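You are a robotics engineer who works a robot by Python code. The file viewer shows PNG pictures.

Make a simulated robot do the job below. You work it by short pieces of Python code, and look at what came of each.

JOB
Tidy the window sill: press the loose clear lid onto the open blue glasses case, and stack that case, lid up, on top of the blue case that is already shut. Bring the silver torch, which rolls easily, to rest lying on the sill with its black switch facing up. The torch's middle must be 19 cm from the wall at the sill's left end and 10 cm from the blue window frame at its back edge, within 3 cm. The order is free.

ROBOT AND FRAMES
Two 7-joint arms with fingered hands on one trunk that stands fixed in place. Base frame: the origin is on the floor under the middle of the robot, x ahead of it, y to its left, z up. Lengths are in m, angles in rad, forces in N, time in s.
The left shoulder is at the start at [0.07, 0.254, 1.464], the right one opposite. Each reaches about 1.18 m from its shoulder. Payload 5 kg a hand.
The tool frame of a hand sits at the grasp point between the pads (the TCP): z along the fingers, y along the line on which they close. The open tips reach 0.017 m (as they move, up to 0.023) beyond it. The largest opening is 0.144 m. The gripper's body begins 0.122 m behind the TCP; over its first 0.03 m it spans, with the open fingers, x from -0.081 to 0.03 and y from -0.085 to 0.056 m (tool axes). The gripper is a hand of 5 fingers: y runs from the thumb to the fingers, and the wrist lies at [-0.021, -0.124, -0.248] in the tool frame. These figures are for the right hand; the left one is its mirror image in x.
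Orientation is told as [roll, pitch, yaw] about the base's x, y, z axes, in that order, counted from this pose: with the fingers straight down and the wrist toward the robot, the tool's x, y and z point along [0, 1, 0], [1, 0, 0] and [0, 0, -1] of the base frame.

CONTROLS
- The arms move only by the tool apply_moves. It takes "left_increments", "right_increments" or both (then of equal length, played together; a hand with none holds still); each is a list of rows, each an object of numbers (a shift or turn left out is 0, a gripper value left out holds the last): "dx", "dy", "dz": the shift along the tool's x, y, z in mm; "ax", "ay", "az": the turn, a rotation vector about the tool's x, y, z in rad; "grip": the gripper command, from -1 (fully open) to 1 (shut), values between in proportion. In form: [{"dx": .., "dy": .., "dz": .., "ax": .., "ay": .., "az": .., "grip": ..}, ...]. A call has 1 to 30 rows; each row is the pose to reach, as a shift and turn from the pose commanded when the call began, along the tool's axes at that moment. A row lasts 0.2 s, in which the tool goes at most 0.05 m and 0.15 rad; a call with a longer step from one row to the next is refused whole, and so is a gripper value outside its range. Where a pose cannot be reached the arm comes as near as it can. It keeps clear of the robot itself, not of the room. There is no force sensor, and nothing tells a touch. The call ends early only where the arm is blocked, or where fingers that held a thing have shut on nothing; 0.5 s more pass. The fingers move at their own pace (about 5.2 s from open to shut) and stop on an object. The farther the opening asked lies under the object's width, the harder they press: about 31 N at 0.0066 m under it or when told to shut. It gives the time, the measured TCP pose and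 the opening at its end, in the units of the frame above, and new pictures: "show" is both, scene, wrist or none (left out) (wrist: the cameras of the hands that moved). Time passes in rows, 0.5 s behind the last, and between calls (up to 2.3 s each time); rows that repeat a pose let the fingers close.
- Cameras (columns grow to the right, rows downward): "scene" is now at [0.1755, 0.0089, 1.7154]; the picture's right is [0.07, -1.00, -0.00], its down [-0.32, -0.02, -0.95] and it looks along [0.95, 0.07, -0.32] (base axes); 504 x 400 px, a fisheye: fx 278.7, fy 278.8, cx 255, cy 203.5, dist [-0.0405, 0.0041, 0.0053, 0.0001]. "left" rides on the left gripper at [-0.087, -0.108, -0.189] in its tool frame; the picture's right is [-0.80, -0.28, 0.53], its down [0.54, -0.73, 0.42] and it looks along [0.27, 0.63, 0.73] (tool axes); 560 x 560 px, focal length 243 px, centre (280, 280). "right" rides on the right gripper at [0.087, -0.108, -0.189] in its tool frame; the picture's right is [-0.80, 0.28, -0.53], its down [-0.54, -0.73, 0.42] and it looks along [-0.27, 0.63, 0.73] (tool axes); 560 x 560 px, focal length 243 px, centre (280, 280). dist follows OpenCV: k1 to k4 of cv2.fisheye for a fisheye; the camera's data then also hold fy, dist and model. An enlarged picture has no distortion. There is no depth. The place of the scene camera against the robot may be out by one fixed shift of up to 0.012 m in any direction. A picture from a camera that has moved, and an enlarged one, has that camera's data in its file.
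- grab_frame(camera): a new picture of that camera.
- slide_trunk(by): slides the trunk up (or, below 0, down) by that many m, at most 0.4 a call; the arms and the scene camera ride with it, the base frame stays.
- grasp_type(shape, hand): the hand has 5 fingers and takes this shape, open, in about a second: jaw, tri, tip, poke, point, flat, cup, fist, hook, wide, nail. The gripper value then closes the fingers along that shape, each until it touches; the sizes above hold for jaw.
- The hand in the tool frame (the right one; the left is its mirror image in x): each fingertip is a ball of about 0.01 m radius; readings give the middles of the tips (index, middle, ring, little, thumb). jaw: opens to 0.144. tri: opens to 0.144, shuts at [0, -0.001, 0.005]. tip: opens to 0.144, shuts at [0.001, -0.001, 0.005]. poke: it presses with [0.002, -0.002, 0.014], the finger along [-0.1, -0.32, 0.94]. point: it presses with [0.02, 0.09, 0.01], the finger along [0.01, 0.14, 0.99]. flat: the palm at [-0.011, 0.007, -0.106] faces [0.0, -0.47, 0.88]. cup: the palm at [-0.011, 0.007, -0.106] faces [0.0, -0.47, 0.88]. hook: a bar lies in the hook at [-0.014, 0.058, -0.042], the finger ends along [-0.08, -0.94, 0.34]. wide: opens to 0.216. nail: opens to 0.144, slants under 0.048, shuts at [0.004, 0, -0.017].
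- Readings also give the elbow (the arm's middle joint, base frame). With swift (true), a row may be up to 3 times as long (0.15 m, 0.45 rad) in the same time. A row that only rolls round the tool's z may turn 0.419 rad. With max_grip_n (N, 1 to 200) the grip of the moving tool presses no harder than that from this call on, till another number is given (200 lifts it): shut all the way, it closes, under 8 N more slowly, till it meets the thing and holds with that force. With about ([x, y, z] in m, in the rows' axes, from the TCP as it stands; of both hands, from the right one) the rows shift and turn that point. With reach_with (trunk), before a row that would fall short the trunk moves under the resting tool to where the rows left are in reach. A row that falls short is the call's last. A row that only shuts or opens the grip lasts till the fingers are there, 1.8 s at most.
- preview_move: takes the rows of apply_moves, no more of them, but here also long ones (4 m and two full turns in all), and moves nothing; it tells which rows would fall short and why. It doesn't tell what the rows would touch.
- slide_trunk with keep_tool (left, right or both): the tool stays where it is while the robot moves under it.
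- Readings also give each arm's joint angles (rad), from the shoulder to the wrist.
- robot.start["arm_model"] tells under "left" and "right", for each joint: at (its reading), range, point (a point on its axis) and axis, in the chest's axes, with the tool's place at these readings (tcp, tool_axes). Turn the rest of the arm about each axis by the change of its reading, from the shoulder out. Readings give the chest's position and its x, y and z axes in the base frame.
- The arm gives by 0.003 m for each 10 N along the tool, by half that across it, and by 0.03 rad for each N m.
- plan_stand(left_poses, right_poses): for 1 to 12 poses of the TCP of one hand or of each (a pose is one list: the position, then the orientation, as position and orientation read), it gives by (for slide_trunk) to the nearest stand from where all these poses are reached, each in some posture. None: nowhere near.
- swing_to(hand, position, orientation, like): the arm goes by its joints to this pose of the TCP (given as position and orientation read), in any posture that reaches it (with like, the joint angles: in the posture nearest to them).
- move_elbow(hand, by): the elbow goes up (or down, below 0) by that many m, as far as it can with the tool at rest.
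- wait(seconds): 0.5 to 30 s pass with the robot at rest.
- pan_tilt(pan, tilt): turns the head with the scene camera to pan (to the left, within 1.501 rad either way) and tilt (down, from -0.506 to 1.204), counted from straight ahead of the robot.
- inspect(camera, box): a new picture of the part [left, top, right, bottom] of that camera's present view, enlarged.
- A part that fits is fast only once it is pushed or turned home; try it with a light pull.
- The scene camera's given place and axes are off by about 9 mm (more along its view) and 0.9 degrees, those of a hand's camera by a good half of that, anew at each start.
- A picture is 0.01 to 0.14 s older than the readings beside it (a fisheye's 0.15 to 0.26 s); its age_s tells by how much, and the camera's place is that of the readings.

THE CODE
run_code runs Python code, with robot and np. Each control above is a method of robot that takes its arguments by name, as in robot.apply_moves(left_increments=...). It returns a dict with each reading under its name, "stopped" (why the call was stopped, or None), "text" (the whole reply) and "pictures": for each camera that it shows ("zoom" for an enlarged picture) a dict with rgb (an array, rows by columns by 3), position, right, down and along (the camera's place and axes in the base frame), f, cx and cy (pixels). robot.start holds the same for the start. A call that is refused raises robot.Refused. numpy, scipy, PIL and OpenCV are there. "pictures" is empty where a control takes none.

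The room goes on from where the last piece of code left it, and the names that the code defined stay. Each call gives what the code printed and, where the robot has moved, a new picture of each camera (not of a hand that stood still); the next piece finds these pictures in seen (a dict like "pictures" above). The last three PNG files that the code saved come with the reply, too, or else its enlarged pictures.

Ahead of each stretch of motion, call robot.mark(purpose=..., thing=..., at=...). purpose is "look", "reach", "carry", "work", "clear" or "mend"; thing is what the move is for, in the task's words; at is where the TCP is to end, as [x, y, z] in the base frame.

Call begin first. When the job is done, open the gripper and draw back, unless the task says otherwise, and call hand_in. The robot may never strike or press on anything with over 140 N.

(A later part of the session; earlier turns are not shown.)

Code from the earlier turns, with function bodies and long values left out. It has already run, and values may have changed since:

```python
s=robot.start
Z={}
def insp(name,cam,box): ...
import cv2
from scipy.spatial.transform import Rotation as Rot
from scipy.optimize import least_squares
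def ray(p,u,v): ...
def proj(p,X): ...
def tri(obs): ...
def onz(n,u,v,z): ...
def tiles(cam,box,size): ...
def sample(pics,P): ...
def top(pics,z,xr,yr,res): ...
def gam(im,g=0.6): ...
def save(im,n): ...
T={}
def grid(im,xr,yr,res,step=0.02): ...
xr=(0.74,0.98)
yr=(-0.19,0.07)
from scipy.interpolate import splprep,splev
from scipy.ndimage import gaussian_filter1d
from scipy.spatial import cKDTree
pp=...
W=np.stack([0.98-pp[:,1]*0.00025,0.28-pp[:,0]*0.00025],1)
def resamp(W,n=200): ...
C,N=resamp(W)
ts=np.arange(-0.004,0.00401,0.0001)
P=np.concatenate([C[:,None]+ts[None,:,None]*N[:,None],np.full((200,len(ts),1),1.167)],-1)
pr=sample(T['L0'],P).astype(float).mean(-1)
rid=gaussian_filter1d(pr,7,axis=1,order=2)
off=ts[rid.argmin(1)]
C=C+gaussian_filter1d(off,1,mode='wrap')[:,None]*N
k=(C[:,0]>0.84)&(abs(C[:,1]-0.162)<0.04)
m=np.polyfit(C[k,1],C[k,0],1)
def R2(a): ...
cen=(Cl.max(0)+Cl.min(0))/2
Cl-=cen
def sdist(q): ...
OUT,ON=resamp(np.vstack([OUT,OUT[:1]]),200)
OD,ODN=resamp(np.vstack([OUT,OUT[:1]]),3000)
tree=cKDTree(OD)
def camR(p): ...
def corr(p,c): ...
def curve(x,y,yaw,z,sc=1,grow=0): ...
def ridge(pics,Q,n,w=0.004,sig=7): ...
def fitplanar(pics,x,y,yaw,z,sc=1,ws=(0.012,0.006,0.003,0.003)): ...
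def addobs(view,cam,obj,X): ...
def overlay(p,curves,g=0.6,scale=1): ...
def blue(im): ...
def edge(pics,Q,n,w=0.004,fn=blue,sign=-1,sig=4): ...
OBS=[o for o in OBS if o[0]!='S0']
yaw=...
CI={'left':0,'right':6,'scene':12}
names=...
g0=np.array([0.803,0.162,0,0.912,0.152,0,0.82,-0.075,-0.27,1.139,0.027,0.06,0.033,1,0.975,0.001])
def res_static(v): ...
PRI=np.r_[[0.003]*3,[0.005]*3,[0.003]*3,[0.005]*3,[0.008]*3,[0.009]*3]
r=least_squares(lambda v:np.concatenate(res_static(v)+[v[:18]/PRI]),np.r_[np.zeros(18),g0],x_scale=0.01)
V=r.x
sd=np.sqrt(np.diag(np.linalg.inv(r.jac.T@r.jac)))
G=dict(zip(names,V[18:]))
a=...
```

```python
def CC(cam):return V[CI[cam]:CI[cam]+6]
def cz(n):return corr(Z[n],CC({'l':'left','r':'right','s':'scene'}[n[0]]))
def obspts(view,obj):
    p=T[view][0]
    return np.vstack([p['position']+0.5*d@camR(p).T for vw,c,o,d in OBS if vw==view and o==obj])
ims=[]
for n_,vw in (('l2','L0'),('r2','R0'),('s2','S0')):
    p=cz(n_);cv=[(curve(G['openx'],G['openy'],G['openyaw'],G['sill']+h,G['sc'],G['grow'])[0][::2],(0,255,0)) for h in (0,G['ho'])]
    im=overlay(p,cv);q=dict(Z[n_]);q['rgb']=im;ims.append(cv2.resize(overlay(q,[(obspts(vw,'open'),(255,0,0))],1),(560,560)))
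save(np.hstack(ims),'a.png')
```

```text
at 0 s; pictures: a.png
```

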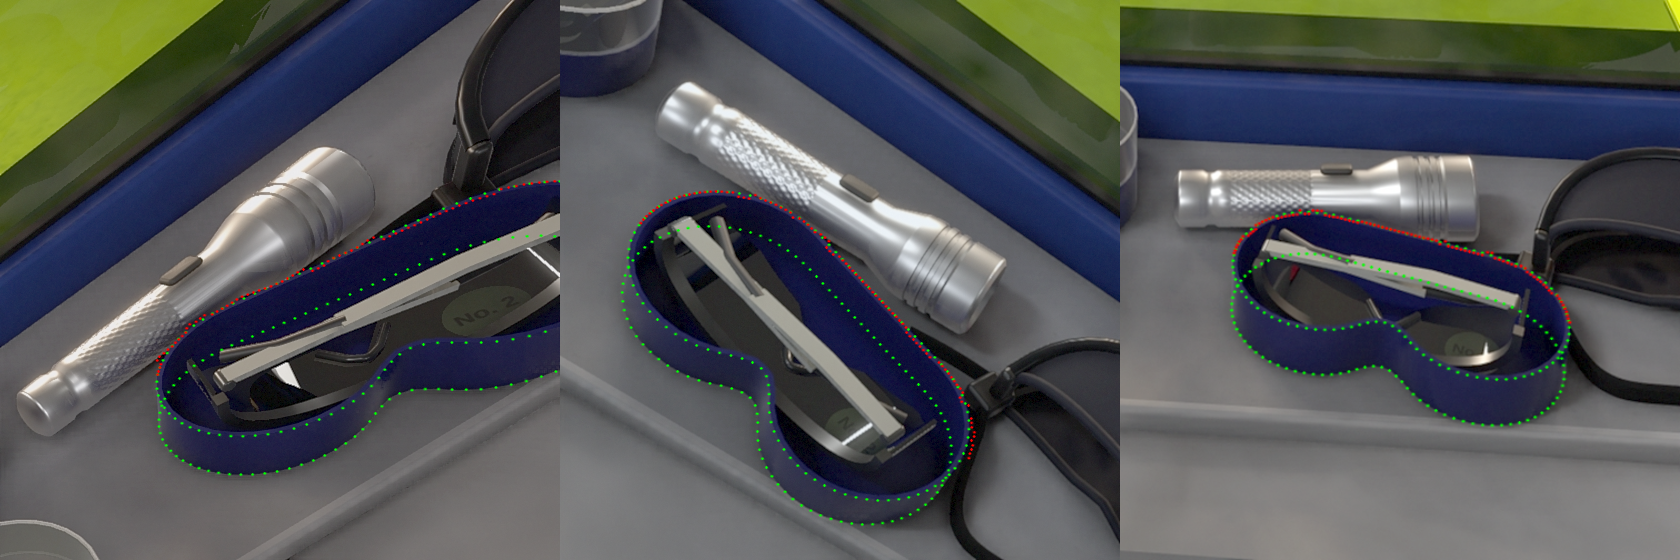

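```python
def cpics(view,cam):return [corr(p,CC(cam)) for p in T[view]]
def addobs_c(view,cam,obj,X):
    global OBS
    OBS=[o for o in OBS if not(o[0]==view and o[2]==obj)]
    if len(X)==0:return
    p=corr(T[view][0],CC(cam));d=(X-p['position'])@camR(p);OBS.append((view,cam,obj,d/np.linalg.norm(d,axis=1)[:,None]))
def blue2(im):
    im=im.astype(float);return im[...,2]-0.5*(im[...,0]+im[...,1])
def solve(show=True):
    global V,G
    r=least_squares(lambda v:np.concatenate(res_static(v)+[v[:18]/PRI]),V,x_scale=0.01)
    V=r.x;sd=np.sqrt(np.diag(np.linalg.inv(r.jac.T@r.jac)));G=dict(zip(names,V[18:]))
    if show:
        print(V[:18].reshape(3,6));print({n_:(round(float(a),4),round(float(b),4)) for n_,a,b in zip(names,V[18:],sd[18:])})
        print([(o[0],o[2],round(float(np.median(abs(e))),2)) for o,e in zip(OBS,res_static(V))])
for it in range(2):
  for view,cam in (('L0','left'),('R0','right'),('S0','scene')):
    pics=cpics(view,cam);Q,n=curve(G['openx'],G['openy'],G['openyaw'],G['sill']+G['ho'],G['sc'],G['grow'])
    d=Q-pics[0]['position'];d[:,2]=0;d/=np.linalg.norm(d,axis=1)[:,None];cs=np.sum(d*n,1)
    X,ok=edge(pics,Q,n,0.003,blue,-1,3);addobs_c(view,cam,'open',X[ok&(cs>0.1)&(OUT[:,0]>-0.02)])
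  solve(it==1)
# torch silhouettes
sw=tri([(cz('s2'),195,151),(cz('l2'),180,268),(cz('r2'),299,186)]);print('switch',sw)
sil=[('r2',(160,98),0),('r2',(270,168),0),('r2',(330,204),0),('r2',(140,160),0),('r2',(190,192),0),('r2',(300,258),0),
     ('l2',(70,355),0),('l2',(150,288),0),('l2',(100,401),0),('l2',(160,353),0),('l2',(235,294),0),
     ('s2',(110,153),0),('s2',(170,153),0),('s2',(110,205),0),('s2',(70,204),0),
     ('r2',(430,249),1),('r2',(385,327),1),('l2',(300,157),1),('l2',(358,224),1),('s2',(305,140),1),('s2',(305,217),1)]
def f(v):
    a=np.array([v[0],-0.045,v[1]]);d=np.array([v[2],1,v[3]]);out=[]
    for n_,uv,k in sil:
        o,r_=ray(cz(n_),*uv);m=np.cross(d,r_);out.append(abs((o-a)@m)/np.linalg.norm(m)-v[4+k])
    return np.array(out)*1000
r=least_squares(f,[0.9,1.168,-0.04,-0.04,0.015,0.022]);print(r.x,r.fun.round(1));TO=r.x
def onaxis(n_,uv):
    a=np.array([TO[0],-0.045,TO[1]]);d=np.array([TO[2],1,TO[3]]);o,r_=ray(cz(n_),*uv)
    t=np.linalg.lstsq(np.c_[d,-r_],o-a,rcond=None)[0];return a+t[0]*d
print(onaxis('s2',(51,179)),onaxis('l2',(35,411)),onaxis('s2',(321,178)),onaxis('r2',(426,297)))
for n_,uv in [('s3',(271,142)),('s3',(166,276)),('s3',(143,287)),('s4',(268,143))]:print(n_,onz(cz(n_),*uv,G['sill']))
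print('glasses',tri([(cz('r2'),205,292),(cz('l2'),340,315)]),tri([(cz('r2'),113,228),(cz('l2'),222,381),(cz('s2'),130,223)]))
ims=[grid(gam(top(cpics(k,c),G['sill'],(0.66,1.0),(-0.25,0.55),0.0007)),(0.66,1.0),(-0.25,0.55),0.0007,0.05) for k,c in (('L0','left'),('S0','scene'))]
save(np.vstack(ims),'top.png')
```

```text
[[ 0.0026 -0.0032  0.0066  0.0001  0.0004  0.0079]
 [-0.0012  0.0015 -0.0066 -0.003  -0.002  -0.0025]
 [-0.0007 -0.0095 -0.0038  0.0125  0.0054 -0.0054]]
{'lidx': (0.7969, 0.0037), 'lidy': (0.1618, 0.0025), 'lidyaw': (-0.0004, 0.0009), 'shutx': (0.9043, 0.0047), 'shuty': (0.1516, 0.0025), 'shutyaw': (-0.001, 0.0009), 'openx': (0.8122, 0.0038), 'openy': (-0.075, 0.0024), 'openyaw': (-0.3027, 0.0011), 'sill': (1.1482, 0.0045), 'hl': (0.0266, 0.0003), 'hs': (0.0562, 0.0006), 'ho': (0.0272, 0.0004), 'sc': (0.9667, 0.0096), 'frame': (0.964, 0.0052), 'grow': (0.0008, 0.0001)}
[('L0', 'lid', 0.12), ('R0', 'lid', 0.24), ('L0', 'shut', 0.18), ('R0', 'shut', 0.19), ('S0', 'lid', 0.18), ('S0', 'shut', 0.21), ('L0', 'openb', 0.15), ('R0', 'openb', 0.16), ('S0', 'openb', 0.17), ('L0', 'frame', 0.13), ('R0', 'frame', 0.08), ('S0', 'frame', 0.11), ('L0', 'open', 0.65), ('R0', 'open', 0.56), ('S0', 'open', 1.2)]
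switch (array([ 0.8985, -0.0478,  1.1831]), [0.5, 0.4, 0.3])
[ 0.8944  1.1651 -0.0162 -0.0537  0.0151  0.0226] [ 0.5 -0.5 -0.2 -0.2  0.7  0.8 -0.9  1.4  0.6 -0.8 -2.1  0.2  0.   0.5 -0.1 -0.5  1.3  0.1 -0.9 -0.1  0.2]
[0.893  0.0419 1.1604] [0.8931 0.0384 1.1606] [ 0.8958 -0.1271  1.1695] [ 0.8957 -0.1248  1.1694]
s3 [0.9635 0.5164 1.1482]
s3 [0.7642 0.5061 1.1482]
s3 [0.7503 0.5179 1.1482]
s4 [ 0.9651 -0.4093  1.1482]
glasses (array([ 0.8087, -0.0518,  1.1969]), [0.2, 0.2]) (array([ 0.8158, -0.0067,  1.1931]), [1.5, 1.0, 0.7])
at 0 s; pictures: top.png
```

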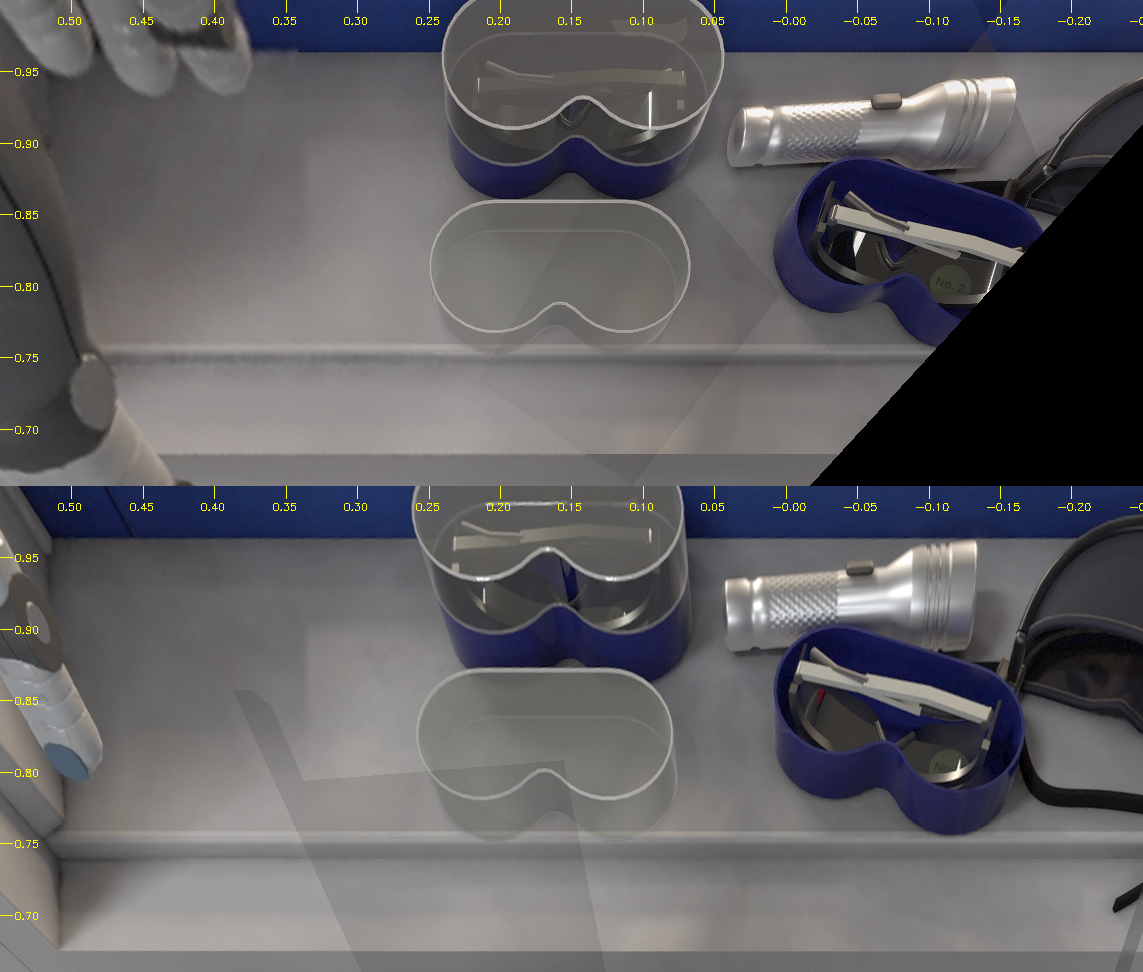

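```python
insp('r5','right',[180,235,290,345])
insp('s5','scene',[310,280,380,350])
insp('s6','scene',[345,250,395,300])
insp('r6','right',[265,230,315,280])
insp('s7','scene',[360,150,510,300])
insp('l5','left',[490,40,560,190])
def mosaic(rows,n='a.png',g=0.5):
    save(np.vstack([np.hstack([cv2.copyMakeBorder(gam(Z[k]['rgb'],g),0,560-Z[k]['rgb'].shape[0],0,560-Z[k]['rgb'].shape[1],0) for k in ks]) for ks in rows]),n)
mosaic([('r5','s5')],'a.png');mosaic([('r6','s6')],'b.png');mosaic([('s7','l5')],'c.png')
print(robot.plan_stand(right_poses=[[0.797,0.162,1.16,-0.35,0,1.571],[0.812,-0.075,1.19,-0.35,0,1.27],[0.904,0.152,1.245,-0.35,0,1.571],[0.79,0.12,1.27,-0.35,0,1.571]])['text'])
print(robot.plan_stand(left_poses=[[0.894,-0.045,1.165,0,-0.25,0],[0.864,0.33,1.165,0,-0.25,0]])['text'])
```

```text
r5 1238.2 509.1 229.1 (560, 560, 3)
s5 1403.8 -279.8 -402.7 (504, 504, 3)
s6 1880.2 -619.4 -293.6 (504, 504, 3)
r6 2724.0 168.0 560.0 (560, 560, 3)
Traceback (most recent call last):
  File "code11", line 6, in <module>
    insp('s7','scene',[360,150,510,300])
    ~~~~^^^^^^^^^^^^^^^^^^^^^^^^^^^^^^^^
  File "code2", line 5, in insp
    Z[name]=robot.inspect(camera=cam,box=box)['pictures']['zoom']
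            ~~~~~~~~~~~~~^^^^^^^^^^^^^^^^^^^^
Refused: 510 is not a number from 0 to 504
at 0 s; pictures: 047_zoom.png, 048_zoom.png, 049_zoom.png
```

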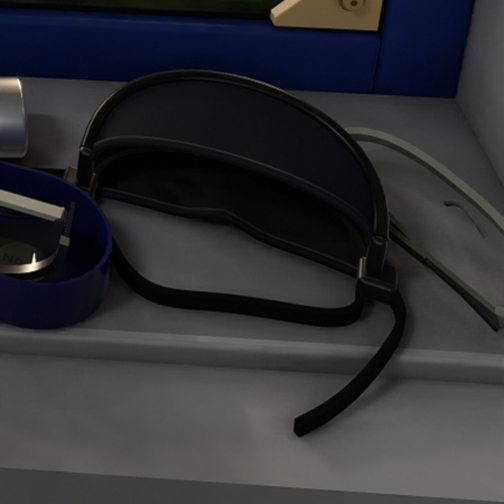

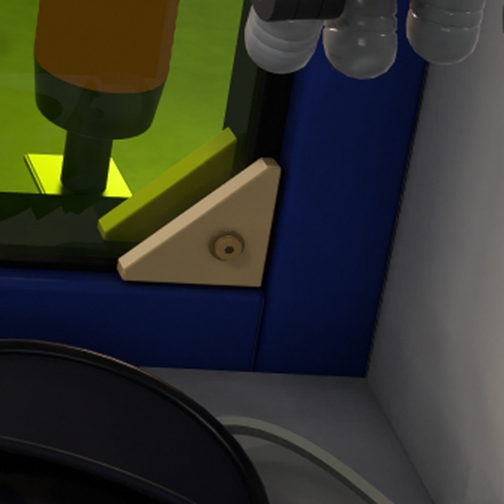

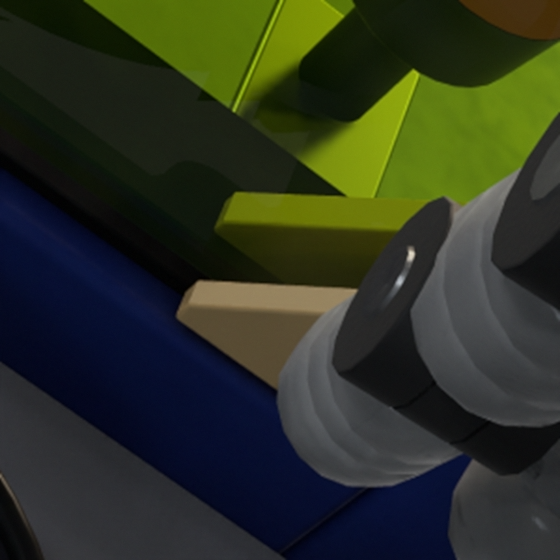

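```python
insp('s7','scene',[354,150,504,300])
insp('l5','left',[440,40,560,160])
def mosaic(rows,n='a.png',g=0.5):
    save(np.vstack([np.hstack([cv2.copyMakeBorder(gam(Z[k]['rgb'],g),0,560-Z[k]['rgb'].shape[0],0,560-Z[k]['rgb'].shape[1],0) for k in ks]) for ks in rows]),n)
mosaic([('r5','s5')],'a.png');mosaic([('s7','l5')],'c.png')
print('plate',tri([(cz('s6'),125,282),(cz('r6'),177,317)]),tri([(cz('s6'),117,266),(cz('r6'),197,281)]),tri([(cz('s6'),106,240),(cz('r6'),215,230)]),tri([(cz('s6'),254,371),(cz('r6'),281,554)]))
print(robot.plan_stand(right_poses=[[0.797,0.162,1.16,-0.35,0,1.571],[0.812,-0.075,1.19,-0.35,0,1.27],[0.904,0.152,1.245,-0.35,0,1.571],[0.79,0.12,1.27,-0.35,0,1.571]])['text'])
print(robot.plan_stand(left_poses=[[0.894,-0.045,1.165,0,-0.25,0],[0.864,0.33,1.165,0,-0.25,0]])['text'])
```

```text
s7 483.6 -181.0 188.8 (504, 504, 3)
l5 1135.0 -746.7 1120.0 (560, 560, 3)
plate (array([ 0.9688, -0.293 ,  1.1914]), [0.4, 0.4]) (array([ 0.9858, -0.2949,  1.1887]), [0.2, 0.2]) (array([ 0.9961, -0.2916,  1.1963]), [0.2, 0.2]) (array([ 0.9627, -0.357 ,  1.1495]), [0.3, 0.3])
by: 0.0
by: 0.0
at 0 s; pictures: scene, a.png, c.png
```

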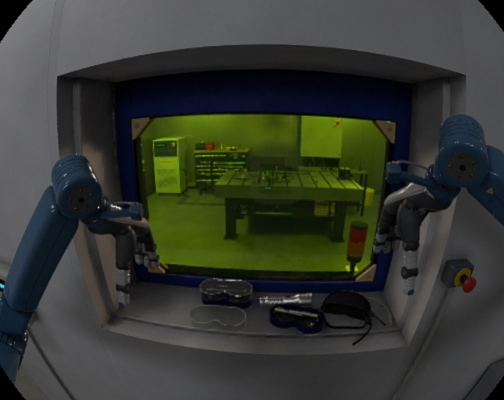

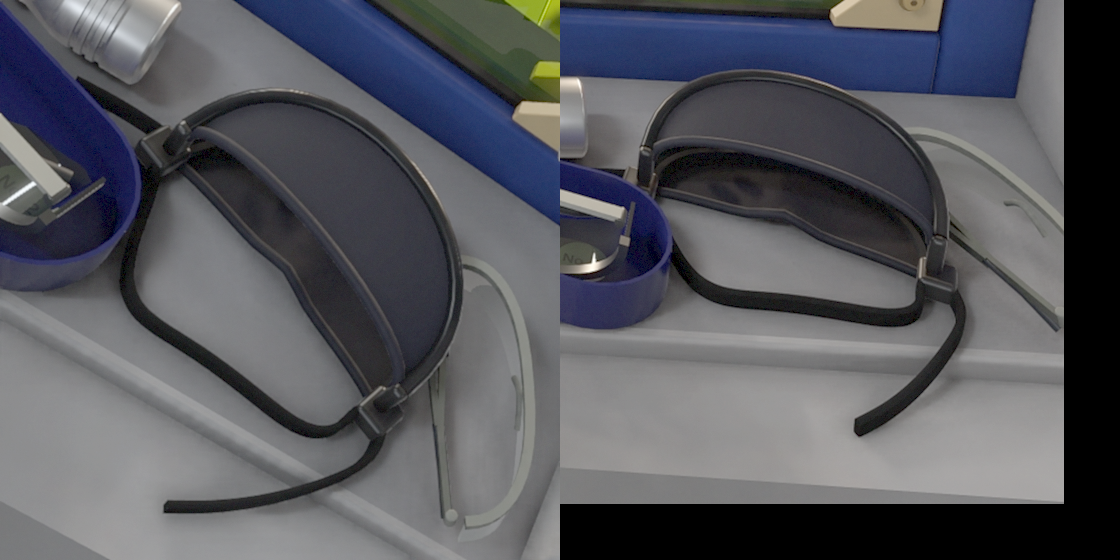

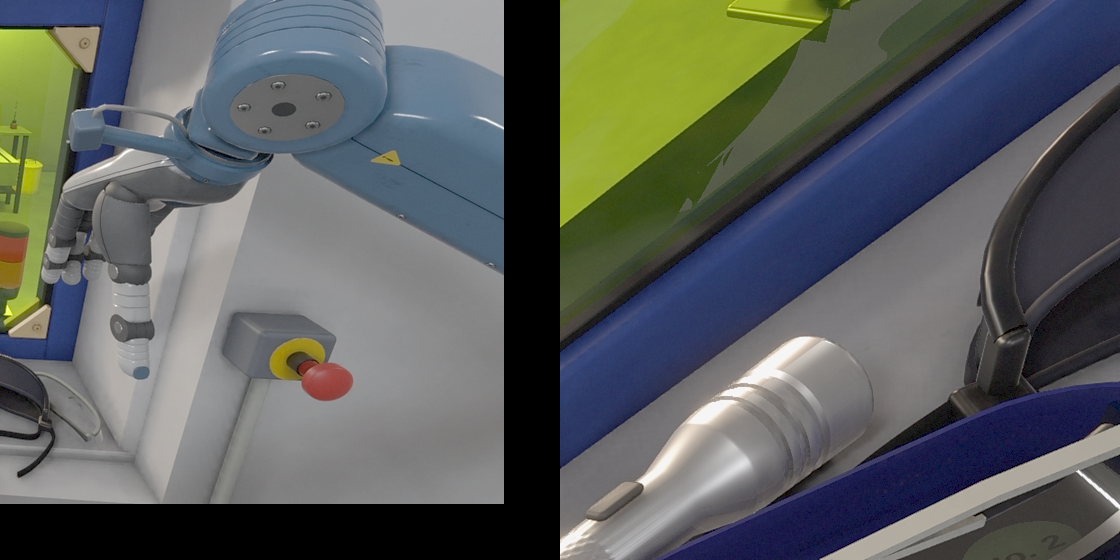

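```python
print('hinge',tri([(cz('r5'),183,128),(cz('s5'),86,150),(cz('l5'),450,338)]))
print('estop',tri([(corr(s['pictures']['right'],CC('right')),392,438),(cz('s7'),327,381)]))
R0=np.array([[0,1,0],[1,0,0],[0,0,-1.]])
def RR(o):return Rot.from_euler('xyz',o).as_matrix()@R0
def rpy(R):return Rot.from_matrix(R@R0.T).as_euler('xyz')
CMD={h:(np.array(s[h+'_position']),RR([0,0,0])) for h in('left','right')}
from scipy.interpolate import CubicSpline,PchipInterpolator
def path(hand,wps,vmax=0.04,wmax=0.12,nmin=2,ease=True):
    p0,Rc=CMD[hand]
    pts=[np.r_[p0,0,0,0]]+[np.r_[p,Rot.from_matrix(Rc.T@(RR(o) if np.ndim(o)==1 else o)).as_rotvec()] for p,o in wps]
    pts=np.array(pts);cost=lambda d:np.maximum(np.linalg.norm(d[:,:3],axis=1)/vmax,np.linalg.norm(d[:,3:],axis=1)/wmax)
    t=np.r_[0,np.cumsum(cost(np.diff(pts,axis=0))+1e-6)]
    D=PchipInterpolator(t,pts)(np.linspace(0,t[-1],600));L=np.r_[0,np.cumsum(cost(np.diff(D,axis=0))+1e-9)]
    n=max(nmin,int(np.ceil(L[-1]+(2 if ease else 0))))
    w=np.array([min(1,(i+1)/3,(n-i)/3) if ease else 1 for i in range(n)],float);u=np.cumsum(w)/w.sum()*L[-1]
    Q=np.stack([np.interp(u,L,D[:,k]) for k in range(6)],1)
    return [(q[:3],Rc@Rot.from_rotvec(q[3:]).as_matrix()) for q in Q]
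def rows(hand,poses,grip=None):
    p0,Rc=CMD[hand];out=[]
    for i,(p,R) in enumerate(poses):
        d=Rc.T@(p-p0)*1000;a=Rot.from_matrix(Rc.T@R).as_rotvec()
        r=dict(zip(('dx','dy','dz','ax','ay','az'),map(float,np.r_[d,a])))
        if grip is not None:
            g=grip[i] if np.ndim(grip) else grip
            if g is not None:r['grip']=float(g)
        out.append(r)
    return out
LAST={}
def rep(r,hands):
    global LAST;LAST=r
    print('t',r['time'],'stopped',r['stopped'],'chest',r.get('chest position'))
    for h in hands:
        print(h,'cmd',CMD[h][0],rpy(CMD[h][1]),'meas',r[h+'_position'],r[h+'_orientation'],'open',r[h+'_opening'],'\n tips',r[h+'_fingertips'],'\n q',r[h+'_joint angles'],'elbow',r[h+'_elbow'])
def go(hand,poses,grip=None,**kw):
    r=robot.apply_moves(**{hand+'_increments':rows(hand,poses,grip)},**kw)
    CMD[hand]=poses[-1];rep(r,[hand])
    if r['stopped']:print(r['text'])
    return r
def prev(hand,poses):
    r=robot.preview_move(**{hand+'_increments':rows(hand,poses)});print(len(poses),r['text']);return r
LEAN=-0.26
P=path('right',[([0.76,0.02,1.31],[-0.2,0,1.15]),([0.795,0.158,1.245],[LEAN,0,np.pi/2])],0.045,0.135)
r=prev('right',P+[(np.array([0.797,0.162,1.14]),RR([LEAN,0,1.571])),(np.array([0.797,0.162,1.22]),RR([LEAN,0,1.571])),(np.array([0.812,-0.075,1.22]),RR([LEAN,0,1.27])),(np.array([0.812,-0.075,1.16]),RR([LEAN,0,1.27])),(np.array([0.904,0.152,1.24]),RR([LEAN,0,1.571]))])
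```

```text
hinge (array([ 0.8568, -0.1549,  1.1785]), [0.7, 0.7, 0.5])
estop (array([ 0.6084, -0.467 ,  1.4002]), [0.1, 0.1])
20 right hand would fall short: row 10, 11, 12, 13, 14, 15, 16, 17, 18, 19, 20 (row 10: joint 7 at its end (1 is at the shoulder); short by 0.017 m and 0.052 rad; another posture of the arm reaches the last pose; with reach_with the robot looks for a place from which the rows are in reach)
right fingertips at the last pose, as now bent (base frame): [[0.895, 0.232, 1.234], [0.919, 0.233, 1.239], [0.94, 0.234, 1.251], [0.954, 0.231, 1.282], [0.903, 0.068, 1.238]]
at 0 s; pictures: scene
```

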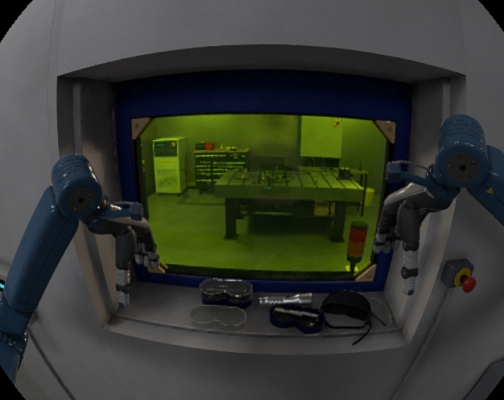

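```python
AM=s['arm_model']
def fk(hand,q,chest=None):
    m=AM[hand];R=np.eye(3);t=np.zeros(3);pts=[]
    for i in range(7):
        p=np.array(m['point'][i]);a=np.array(m['axis'][i]);pts.append(R@p+t)
        Ri=Rot.from_rotvec(a/np.linalg.norm(a)*(q[i]-m['at'][i])).as_matrix()
        t=t+R@(p-Ri@p);R=R@Ri
    Cx=np.array(s['chest axes']).T;c=np.array(s['chest position'] if chest is None else chest)
    return Cx@(R@m['tcp']+t)+c,Cx@R@np.array(m['tool_axes']).T,np.array(pts)@Cx.T+c
def ik(hand,p,R,q0,w=0.01):
    lo,hi=np.array(AM[hand]['range']).T
    def f(q):
        a,b,_=fk(hand,q);return np.r_[(a-p)*3,Rot.from_matrix(b@R.T).as_rotvec(),w*(q-q0)]
    r=least_squares(f,np.clip(q0,lo+1e-3,hi-1e-3),bounds=(lo,hi));return r.x,np.linalg.norm(r.fun[:6])
print(fk('left',s['left_joint angles']))
LEAN=0.26
PL=path('left',[([0.76,0.2,1.31],[0.2,0,-1.15]),([0.795,0.162,1.245],[LEAN,0,-np.pi/2])],0.045,0.135)
keys=[([0.797,0.162,1.14],[LEAN,0,-1.571]),([0.797,0.162,1.22],[LEAN,0,-1.571]),([0.812,-0.075,1.22],[LEAN,0,-1.874]),([0.812,-0.075,1.16],[LEAN,0,-1.874]),([0.812,-0.075,1.25],[LEAN,0,-1.874]),([0.904,0.152,1.23],[LEAN,0,-1.571]),([0.88,0.152,1.31],[LEAN,0,-1.571]),([0.88,-0.045,1.28],[0,-0.25,0]),([0.894,-0.045,1.165],[0,-0.25,0]),([0.864,0.33,1.165],[0,-0.25,0])]
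r=prev('left',PL+[(np.array(p),RR(o)) for p,o in keys])
q=np.array(s['left_joint angles'])
for p,R in PL[::3]+[(np.array(p),RR(o)) for p,o in keys]:
    q,e=ik('left',p,R,q);pts=fk('left',q)[2];print(p,q.round(2),round(e,4),pts[3].round(2),pts[5].round(2))
```

```text
(array([0.636 , 0.3004, 1.3893]), array([[ 0.0033,  1.    ,  0.0035],
       [ 1.    , -0.0033,  0.0007],
       [ 0.0007,  0.0035, -1.    ]]), array([[0.0706, 0.1721, 1.4642],
       [0.0707, 0.2541, 1.4642],
       [0.1538, 0.3556, 1.414 ],
       [0.3729, 0.5828, 1.3196],
       [0.4385, 0.5096, 1.423 ],
       [0.5108, 0.3219, 1.6371],
       [0.5441, 0.3219, 1.5932]]))
24 every row is in reach
left fingertips at the last pose, as now bent (base frame): [[0.942, 0.322, 1.181], [0.943, 0.347, 1.181], [0.943, 0.37, 1.187], [0.934, 0.392, 1.211], [0.783, 0.331, 1.143]]
[0.6475 0.2967 1.3849] [ 1.03  0.8  -0.42  2.16  1.   -1.99  0.74] 0.0 [0.38 0.58 1.32] [0.52 0.32 1.63]
[0.6857 0.2669 1.3736] [ 1.04  0.75 -0.46  2.05  1.06 -1.84  0.4 ] 0.0001 [0.39 0.56 1.31] [0.57 0.32 1.62]
[0.7256 0.2326 1.3448] [ 1.03  0.69 -0.5   1.93  1.14 -1.69 -0.01] 0.0001 [0.4  0.54 1.3 ] [0.63 0.31 1.59]
[0.7625 0.1976 1.3072] [ 1.02  0.61 -0.53  1.77  1.25 -1.61 -0.45] 0.0001 [0.42 0.51 1.28] [0.69 0.3  1.55]
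[0.7916 0.166  1.2528] [ 1.    0.54 -0.57  1.61  1.35 -1.58 -0.87] 0.0001 [0.43 0.48 1.27] [0.74 0.29 1.5 ]
[0.797 0.162 1.14 ] [ 0.86  0.54 -0.6   1.56  1.31 -1.46 -1.02] 0.0 [0.4  0.48 1.22] [0.75 0.29 1.39]
[0.797 0.162 1.22 ] [ 0.96  0.53 -0.58  1.58  1.35 -1.55 -0.95] 0.0 [0.43 0.48 1.25] [0.75 0.29 1.47]
[ 0.812 -0.075  1.22 ] [ 1.12  0.16 -0.75  1.28  1.32 -1.54 -1.1 ] 0.0001 [0.5  0.3  1.28] [0.81 0.06 1.47]
[ 0.812 -0.075  1.16 ] [ 1.05  0.16 -0.77  1.27  1.29 -1.48 -1.15] 0.0 [0.49 0.31 1.25] [0.81 0.06 1.41]
[ 0.812 -0.075  1.25 ] [ 1.16  0.15 -0.74  1.28  1.33 -1.57 -1.08] 0.0 [0.51 0.3  1.3 ] [0.81 0.06 1.5 ]
[0.904 0.152 1.23 ] [ 1.14  0.38 -0.63  1.17  1.32 -1.53 -1.15] 0.0 [0.48 0.41 1.31] [0.86 0.28 1.48]
[0.88  0.152 1.31 ] [ 1.21  0.4  -0.61  1.25  1.35 -1.61 -1.04] 0.0 [0.49 0.42 1.34] [0.84 0.28 1.56]
[ 0.88  -0.045  1.28 ] [ 0.97  0.   -0.64  1.57  0.05 -1.63  0.64] 0.0003 [0.47 0.24 1.22] [ 0.7  -0.02  1.49]
[ 0.894 -0.045  1.165] [ 0.85  0.03 -0.69  1.51 -0.   -1.45  0.69] 0.0 [0.44 0.25 1.17] [ 0.71 -0.02  1.37]
[0.864 0.33  1.165] [ 0.63  0.56 -0.32  1.77  0.43 -1.32  0.39] 0.0001 [0.33 0.49 1.16] [0.68 0.35 1.37]
at 0 s; pictures: scene
```

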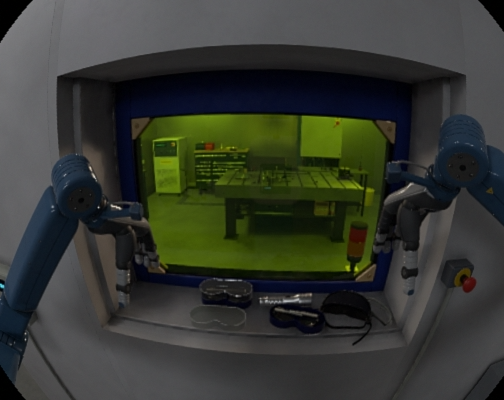

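```python
LEAN=0.2
robot.mark(purpose='reach',thing='loose clear lid',at=[0.797,0.162,1.16])
r=robot.grasp_type(shape='wide',hand='left');rep(r,['left'])
PL=path('left',[([0.76,0.2,1.30],[0.16,0,-1.2]),([0.793,0.162,1.22],[LEAN,0,-np.pi/2])],0.045,0.135)
r=go('left',PL,grip=-0.85)
```

```text
t 0.9 stopped None chest [0.0082, 0.0005, 1.4637]
left cmd [0.6425 0.3004 1.3851] [0. 0. 0.] meas [0.6421, 0.3006, 1.3851] [0.0, 0.001, 0.0] open 0.2131 
 tips [[-0.0094, 0.1152, -0.0221], [0.0165, 0.1137, -0.0207], [0.0392, 0.1174, -0.0272], [0.0654, 0.1104, -0.0529], [0.0006, -0.1192, -0.0208]] 
 q [1.028, 0.81, -0.403, 2.185, 1.009, -2.018, 0.787] elbow [0.3711, 0.5846, 1.321]
t 4.8 stopped None chest [0.0076, -0.0007, 1.4635]
left cmd [0.793 0.162 1.22 ] [ 0.2     0.     -1.5708] meas [0.7919, 0.1623, 1.22] [0.195, 0.003, -1.574] open 0.1998 
 tips [[-0.0097, 0.1098, -0.0161], [0.0164, 0.1097, -0.0149], [0.0391, 0.111, -0.0213], [0.0631, 0.1054, -0.0477], [-0.0003, -0.1103, -0.0172]] 
 q [1.04, 0.595, -0.703, 1.567, 1.464, -1.51, -0.902] elbow [0.4278, 0.499, 1.2829]
at 5 s; pictures: scene, left
```

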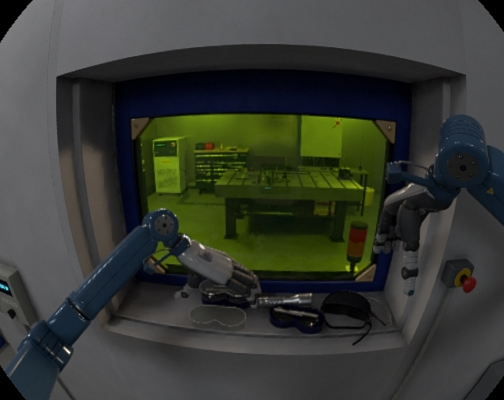

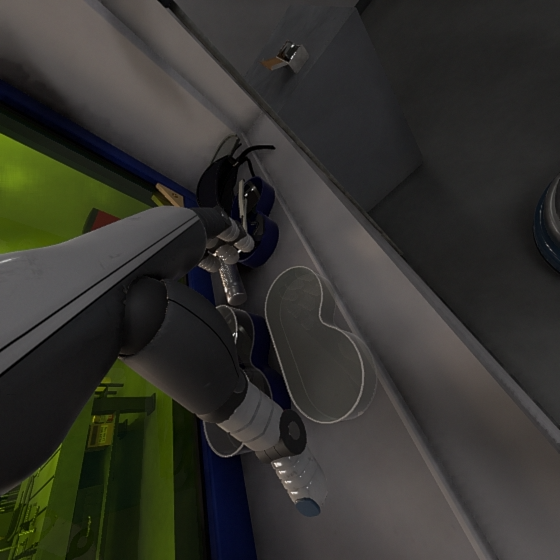

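```python
T['L1']=tiles('left',[190,150,378,432],94)+[seen['left']]
for w in (0.007,0.003,0.002):
    pics=cpics('L1','left')
    Q,n=curve(G['lidx'],G['lidy'],G['lidyaw'],G['sill']+G['hl'],G['sc']);X,ok=ridge(pics,Q,n,w);addobs_c('L1','left','lid',X[ok])
    ys=np.arange(0.25,0.33,0.004);Q=np.c_[np.full(len(ys),G['frame']),ys,np.full(len(ys),G['sill'])];X,ok=edge(pics,Q,np.tile([1.,0,0],(len(ys),1)),0.007,blue,1,8);addobs_c('L1','left','frame',X[ok])
    solve(w==0.002)
def pose(r,h):return np.array(r[h+'_position']),RR(r[h+'_orientation'])
def tips(r,h='left'):
    p,R=pose(r,h);return p+np.array(r[h+'_fingertips'])@R.T
print(tips(LAST))
def tipov(n_,extra=[]):
    p=cz(n_);im=overlay(p,extra,0.5)
    for X in tips(LAST):
        d=X-p['position'];d/=np.linalg.norm(d);a=np.cross(d,[0,0,1]);a/=np.linalg.norm(a);b=np.cross(d,a)
        t=np.linspace(0,6.283,24,endpoint=False);q=dict(p);q['rgb']=im
        im=overlay(q,[(X+0.01*(np.cos(t)[:,None]*a+np.sin(t)[:,None]*b),(255,0,0))],1)
    return cv2.copyMakeBorder(im,0,560-im.shape[0],0,560-im.shape[1],0)
insp('s8','scene',[165,240,275,350]);insp('s9','scene',[225,270,275,320]);insp('s10','scene',[160,270,210,320]);insp('r8','right',[0,60,160,220]);insp('l8','left',[190,160,290,260]);insp('l9','left',[250,420,350,520])
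save(np.vstack([np.hstack([tipov(k) for k in ks]) for ks in (('s8','s9','s10'),('r8','l8','l9'))]),'a.png')
```

```text
[[ 0.0022 -0.0004  0.0046  0.0002  0.0011  0.008 ]
 [-0.0115 -0.002  -0.0098 -0.0029 -0.0031 -0.0026]
 [-0.0068 -0.0084  0.0048  0.0122  0.0051 -0.0054]]
{'lidx': (0.786, 0.0005), 'lidy': (0.1643, 0.0004), 'lidyaw': (-0.0005, 0.0009), 'shutx': (0.8903, 0.0007), 'shuty': (0.1544, 0.0004), 'shutyaw': (-0.0009, 0.0009), 'openx': (0.8009, 0.0005), 'openy': (-0.0657, 0.0008), 'openyaw': (-0.3024, 0.0011), 'sill': (1.161, 0.0022), 'hl': (0.0259, 0.0002), 'hs': (0.0547, 0.0002), 'ho': (0.0264, 0.0003), 'sc': (0.9385, 0.002), 'frame': (0.9483, 0.0008), 'grow': (0.0008, 0.0001)}
[('L0', 'lid', 0.14), ('R0', 'lid', 0.26), ('L0', 'shut', 0.17), ('R0', 'shut', 0.19), ('S0', 'lid', 0.19), ('S0', 'shut', 0.21), ('L0', 'openb', 0.18), ('R0', 'openb', 0.16), ('S0', 'openb', 0.16), ('L0', 'frame', 0.11), ('R0', 'frame', 0.08), ('S0', 'frame', 0.1), ('L0', 'open', 0.63), ('R0', 'open', 0.56), ('S0', 'open', 1.2), ('L1', 'lid', 0.82), ('L1', 'frame', 0.16)]
[[0.7789 0.0525 1.2336]
 [0.8048 0.0525 1.2375]
 [0.8258 0.0511 1.2481]
 [0.8442 0.0566 1.2787]
 [0.7886 0.2726 1.2371]]
s8 1041.4 407.1 -137.8 (504, 504, 3)
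s9 1880.2 288.2 -399.8 (504, 504, 3)
s10 1880.2 769.3 -421.9 (504, 504, 3)
r8 851.3 980.0 770.0 (560, 560, 3)
l8 1362.0 504.0 672.0 (560, 560, 3)
l9 1362.0 168.0 -784.0 (560, 560, 3)
at 5 s; pictures: a.png
```

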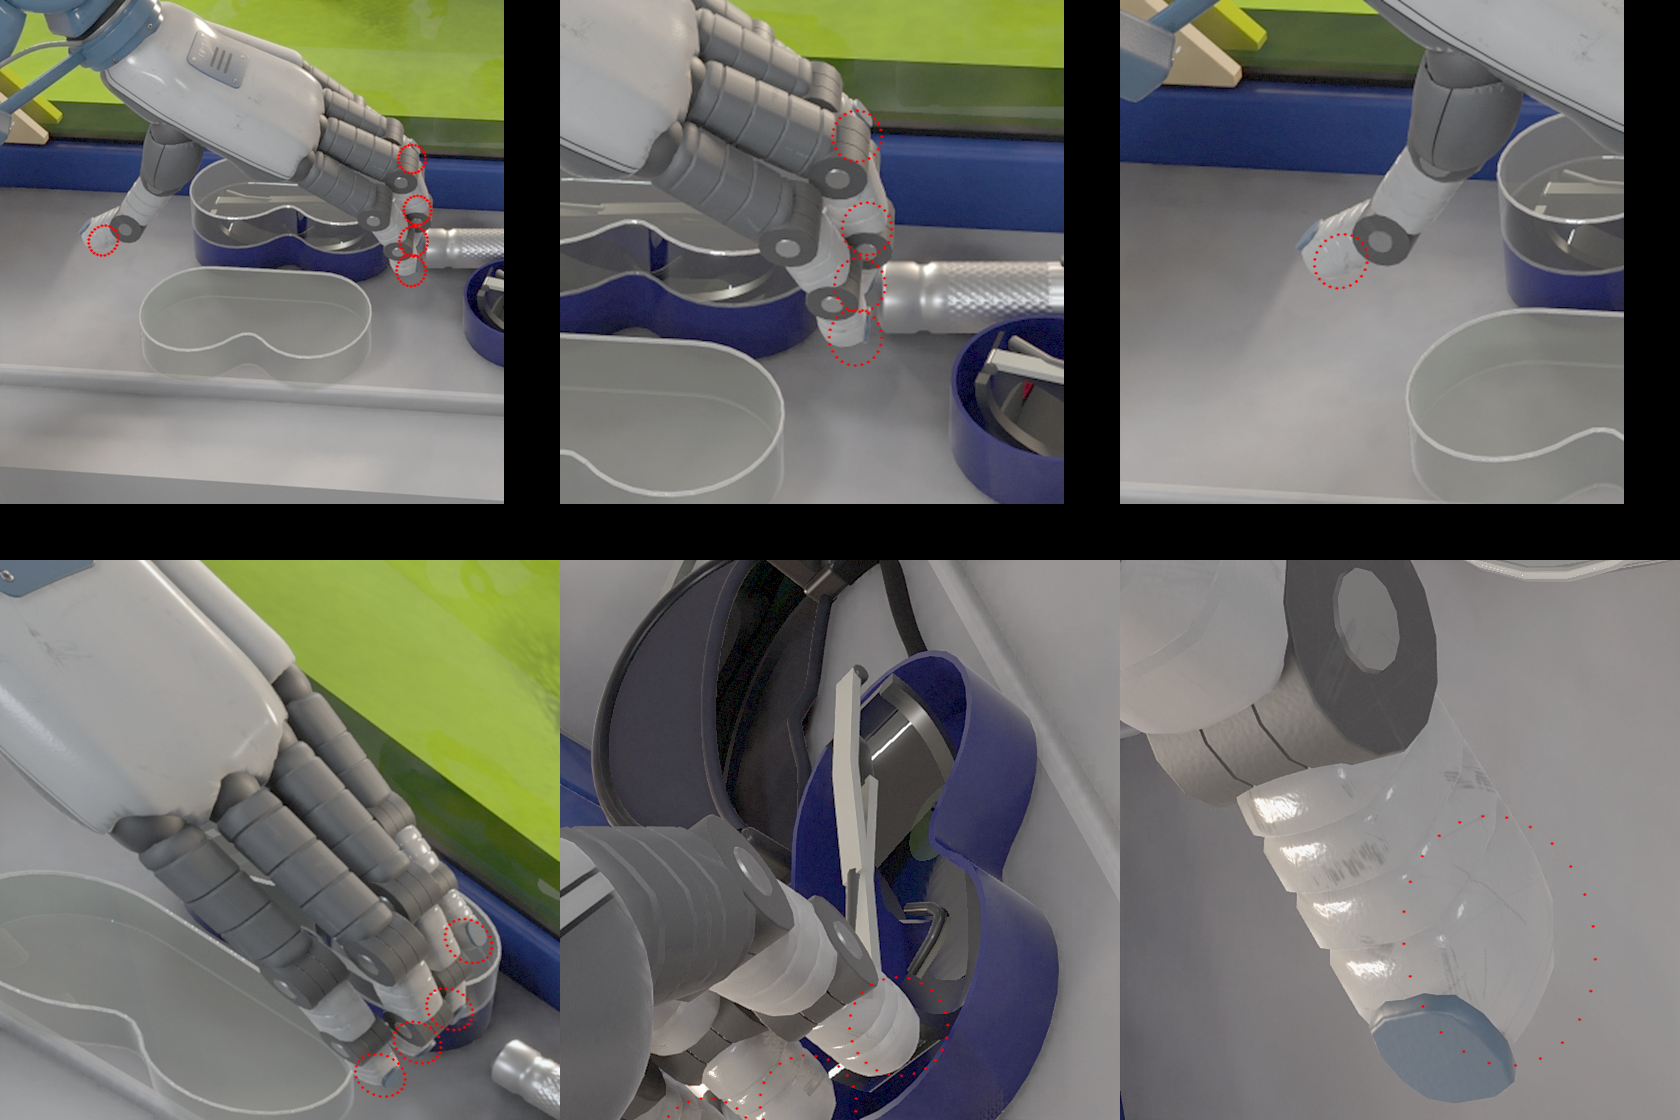

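```python
V=np.r_[0.0026,-0.0032,0.0066,0.0001,0.0004,0.0079,-0.0012,0.0015,-0.0066,-0.003,-0.002,-0.0025,-0.0007,-0.0095,-0.0038,0.0125,0.0054,-0.0054,0.7969,0.1618,0,0.9043,0.1516,0,0.8122,-0.075,-0.3027,1.1482,0.0266,0.0562,0.0272,0.9667,0.964,0.0008];G=dict(zip(names,V[18:]))
xr=(0.72,1.0);yr=(0.04,0.32)
a=grid(gam(top(T['L1'],1.172,xr,yr,0.0004)),xr,yr,0.0004)
b=grid(gam(top(cpics('L1','left'),1.1748,xr,yr,0.0004)),xr,yr,0.0004)
save(np.hstack([a,b]),'a.png')
p,R=pose(LAST,'left');c=T['L1'][0];print(R.T@(c['position']-p),R.T@camR(c))
p,R=pose(s,'left');c=T['L0'][0];print(R.T@(c['position']-p),R.T@camR(c))
print(Z['s8']['position'],Z['s8']['along'],Z['r8']['position'],Z['r8']['along'])
```

```text
[-0.0874 -0.1076 -0.1896] [[-0.7961  0.5425  0.2684]
 [-0.2844 -0.7267  0.6253]
 [ 0.5342  0.4214  0.7328]]
[-0.0864 -0.108  -0.1889] [[-0.7968  0.5422  0.2668]
 [-0.2839 -0.7256  0.6269]
 [ 0.5334  0.4237  0.732 ]]
[0.1766 0.008  1.7157] [ 0.9451  0.0713 -0.319 ] [ 0.521  -0.1499  1.6442] [ 0.6232 -0.2699 -0.734 ]
at 5 s; pictures: a.png
```

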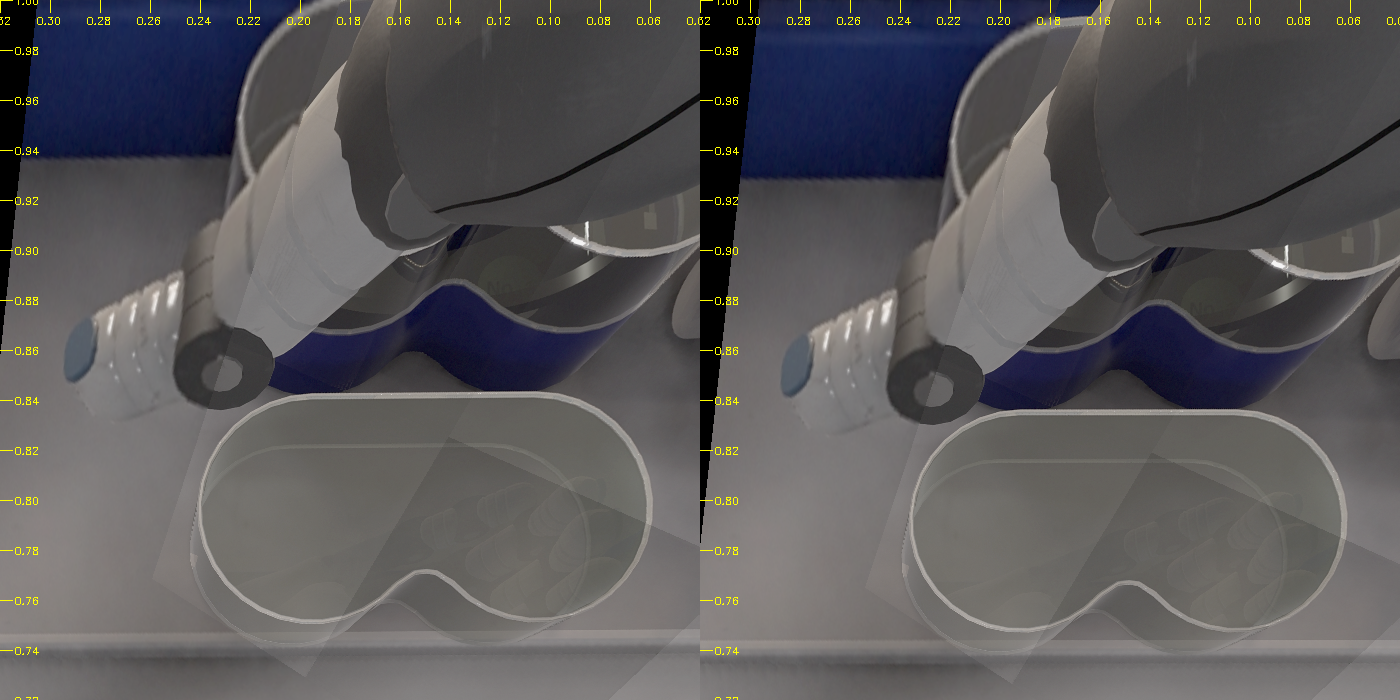

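```python
T['S1']=tiles('scene',[180,265,340,345],54)+tiles('scene',[90,265,420,335],84)+[seen['scene']]
T['R1']=tiles('right',[0,110,282,298],94)
VIEW={'L0':('left',np.array(s['left_position'])),'R0':('right',np.array(s['right_position'])),'S0':('scene',T['S0'][0]['position']),'L1':('left',np.array(LAST['left_position'])),'R1':('right',np.array(s['right_position'])),'S1':('scene',T['S1'][0]['position'])}
VC={k:np.zeros(6) for k in VIEW}
def vcorr(p,view,mc=None,vc=None):
    cam,c0=VIEW[view];q=corr(p,CC(cam) if mc is None else mc);vc=VC[view] if vc is None else vc
    Rv=Rot.from_rotvec(vc[3:]).as_matrix();q['position']=c0+Rv@(q['position']-c0)+vc[:3]
    for k in('right','down','along'):q[k]=Rv@q[k]
    return q
def cpics(view,cam=None):return [vcorr(p,view) for p in T[view]]
def addobs_c(view,obj,X):
    global OBS
    OBS=[o for o in OBS if not(o[0]==view and o[2]==obj)]
    if len(X)==0:return
    p=vcorr(T[view][0],view);d=(X-p['position'])@camR(p);OBS.append((view,VIEW[view][0],obj,d/np.linalg.norm(d,axis=1)[:,None]))
NG=len(names)
def res_static(v):
    g=dict(zip(names,v[18:18+NG]));out=[]
    qs={k:vcorr(T[k][0],k,v[CI[VIEW[k][0]]:][:6],v[18+NG+6*i:][:6]) for i,k in enumerate(VIEW)}
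    for view,cam,obj,d in OBS:
        q=qs[view];D=d@np.stack([q['right'],q['down'],q['along']]);o=q['position']
        z=g['sill']+{'lid':g['hl'],'shut':g['hs'],'open':g['ho']}.get(obj,0)
        X=o+D*((z-o[2])/D[:,2])[:,None]
        if obj=='frame':e=X[:,0]-g['frame']
        else:
            b=obj[:4] if obj!='lid' else obj
            e=sdist(((X[:,:2]-[g[b+'x'],g[b+'y']])@R2(g[b+'yaw']))/g['sc'])-(g['grow'] if (b=='open' or obj=='shutb') else 0)
        e=e*1000/0.4;out.append(np.sign(e)*np.sqrt(np.log1p(e*e))*0.7)
    return out
def solve(show=True):
    global V,G
    pv=np.tile([0.0008]*3+[0.003]*3,len(VIEW))
    r=least_squares(lambda v:np.concatenate(res_static(v)+[v[:18]/PRI,v[18+NG:]/pv]),np.r_[V,np.concatenate([VC[k] for k in VIEW])],x_scale=0.01,max_nfev=60)
    V=r.x[:18+NG];sd=np.sqrt(np.diag(np.linalg.inv(r.jac.T@r.jac)));G=dict(zip(names,V[18:]))
    for i,k in enumerate(VIEW):VC[k]=r.x[18+NG+6*i:][:6]
    if show:
        print(V[:18].reshape(3,6),'\n',sd[:6]);print(VC);print({n_:(round(float(a),4),round(float(b),4)) for n_,a,b in zip(names,V[18:],sd[18:])})
        print([(o[0],o[2],round(float(np.median(abs(e))),2)) for o,e in zip(OBS,res_static(r.x))])
v,X,e=fitplanar(cpics('L1'),0.792,0.149,0,1.1748,0.98,ws=(0.004,0.003,0.002));print(v,len(X),e);addobs_c('L1','lid',X)
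for vw in('S1','R1'):
    v,X,e=fitplanar(cpics(vw),G['lidx'],G['lidy'],0,1.1748,G['sc'],ws=(0.006,0.003,0.002));print(v,len(X),e)
    Q,n=curve(*v[:3],1.1748,v[3]);X,ok=ridge(cpics(vw),Q,n,0.002);addobs_c(vw,'lid',X[ok])
lum=lambda im:im.astype(float)[...,:2].mean(-1)
def det_open(view,w=0.003,mask=None):
    pics=cpics(view)
    Q,n=curve(G['openx'],G['openy'],G['openyaw'],G['sill'],G['sc'],G['grow'])
    d=Q-pics[0]['position'];d[:,2]=0;d/=np.linalg.norm(d,axis=1)[:,None];cs=np.sum(d*n,1)
    X,ok=edge(pics,Q,n,w,lum,1,4);addobs_c(view,'openb',X[ok&(cs<-0.3)&(True if mask is None else mask)])
def det_frame(view,ys):
    Q=np.c_[np.full(len(ys),G['frame']),ys,np.full(len(ys),G['sill'])];X,ok=edge(cpics(view),Q,np.tile([1.,0,0],(len(ys),1)),0.009,blue,1,8);addobs_c(view,'frame',X[ok])
det_open('S1',0.005);det_open('R1',0.006);det_frame('S1',np.r_[np.arange(0.3,0.4,0.005),np.arange(-0.1,0.0,0.005),np.arange(-0.4,-0.32,0.005)]);det_frame('R1',np.arange(-0.3,0.04,0.005))
solve(False)
det_open('L1',0.004,OUT[:,0]<-0.015);det_frame('L1',np.arange(0.24,0.4,0.004))
solve()
xr=(0.74,0.9);yr=(-0.18,0.04)
ims=[]
for vw in('L0','R1','S1','L1'):
    a=gam(top(cpics(vw),G['sill']+G['ho'],xr,yr,0.0003),0.4)
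    for X in curve(G['openx'],G['openy'],G['openyaw'],0,G['sc'],G['grow'])[0][::3]:cv2.circle(a,(int(round((yr[1]-X[1])/0.0003)),int(round((xr[1]-X[0])/0.0003))),1,(0,255,0),-1)
    ims.append(a)
save(np.vstack([np.hstack(ims[:2]),np.hstack(ims[2:])]),'a.png')
```

```text
[0.792  0.1491 0.0021 0.9845] 197 0.09823223365005163
[ 0.7969  0.1619 -0.0004  0.9667] 198 0.11187466276258304
[ 0.7939  0.16   -0.0002  0.9619] 133 0.18579776642299697
[[ 0.0053  0.0006  0.002   0.0012  0.0027  0.006 ]
 [-0.0059  0.0037 -0.0096 -0.0023 -0.0019 -0.0014]
 [-0.0014 -0.0069 -0.0029  0.0119  0.0054 -0.0052]] 
 [0.0014 0.0012 0.0017 0.0021 0.0021 0.002 ]
{'L0': array([ 0.0003, -0.0007, -0.0002,  0.0022,  0.    , -0.0008]), 'R0': array([-0.0014, -0.0001,  0.0003, -0.0013,  0.0012, -0.    ]), 'S0': array([-0.0001,  0.0002,  0.0002, -0.0005, -0.0007, -0.0004]), 'L1': array([ 0.0005,  0.0003, -0.    ,  0.0003,  0.0007, -0.001 ]), 'R1': array([ 0.0006,  0.0005, -0.0001,  0.0004, -0.0017,  0.0006]), 'S1': array([ 0.0001, -0.0002, -0.0001, -0.0002, -0.0007,  0.    ])}
{'lidx': (0.7862, 0.0011), 'lidy': (0.1597, 0.0008), 'lidyaw': (-0.0002, 0.0007), 'shutx': (0.8918, 0.0016), 'shuty': (0.1496, 0.0009), 'shutyaw': (-0.001, 0.0009), 'openx': (0.8012, 0.0012), 'openy': (-0.0732, 0.0015), 'openyaw': (-0.3034, 0.0009), 'sill': (1.1555, 0.0029), 'hl': (0.0261, 0.0002), 'hs': (0.0553, 0.0003), 'ho': (0.0268, 0.0003), 'sc': (0.95, 0.0046), 'frame': (0.9505, 0.0018), 'grow': (0.0009, 0.0001)}
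[('L0', 'lid', 0.13), ('R0', 'lid', 0.24), ('L0', 'shut', 0.17), ('R0', 'shut', 0.19), ('S0', 'lid', 0.2), ('S0', 'shut', 0.22), ('L0', 'openb', 0.17), ('R0', 'openb', 0.18), ('S0', 'openb', 0.19), ('L0', 'frame', 0.13), ('R0', 'frame', 0.07), ('S0', 'frame', 0.1), ('L0', 'open', 0.65), ('R0', 'open', 0.55), ('S0', 'open', 1.2), ('L1', 'lid', 0.14), ('S1', 'lid', 0.19), ('R1', 'lid', 0.29), ('S1', 'openb', 0.14), ('R1', 'openb', 0.13), ('S1', 'frame', 0.09), ('R1', 'frame', 0.09), ('L1', 'openb', 0.16), ('L1', 'frame', 0.25)]
at 5 s; pictures: a.png
```

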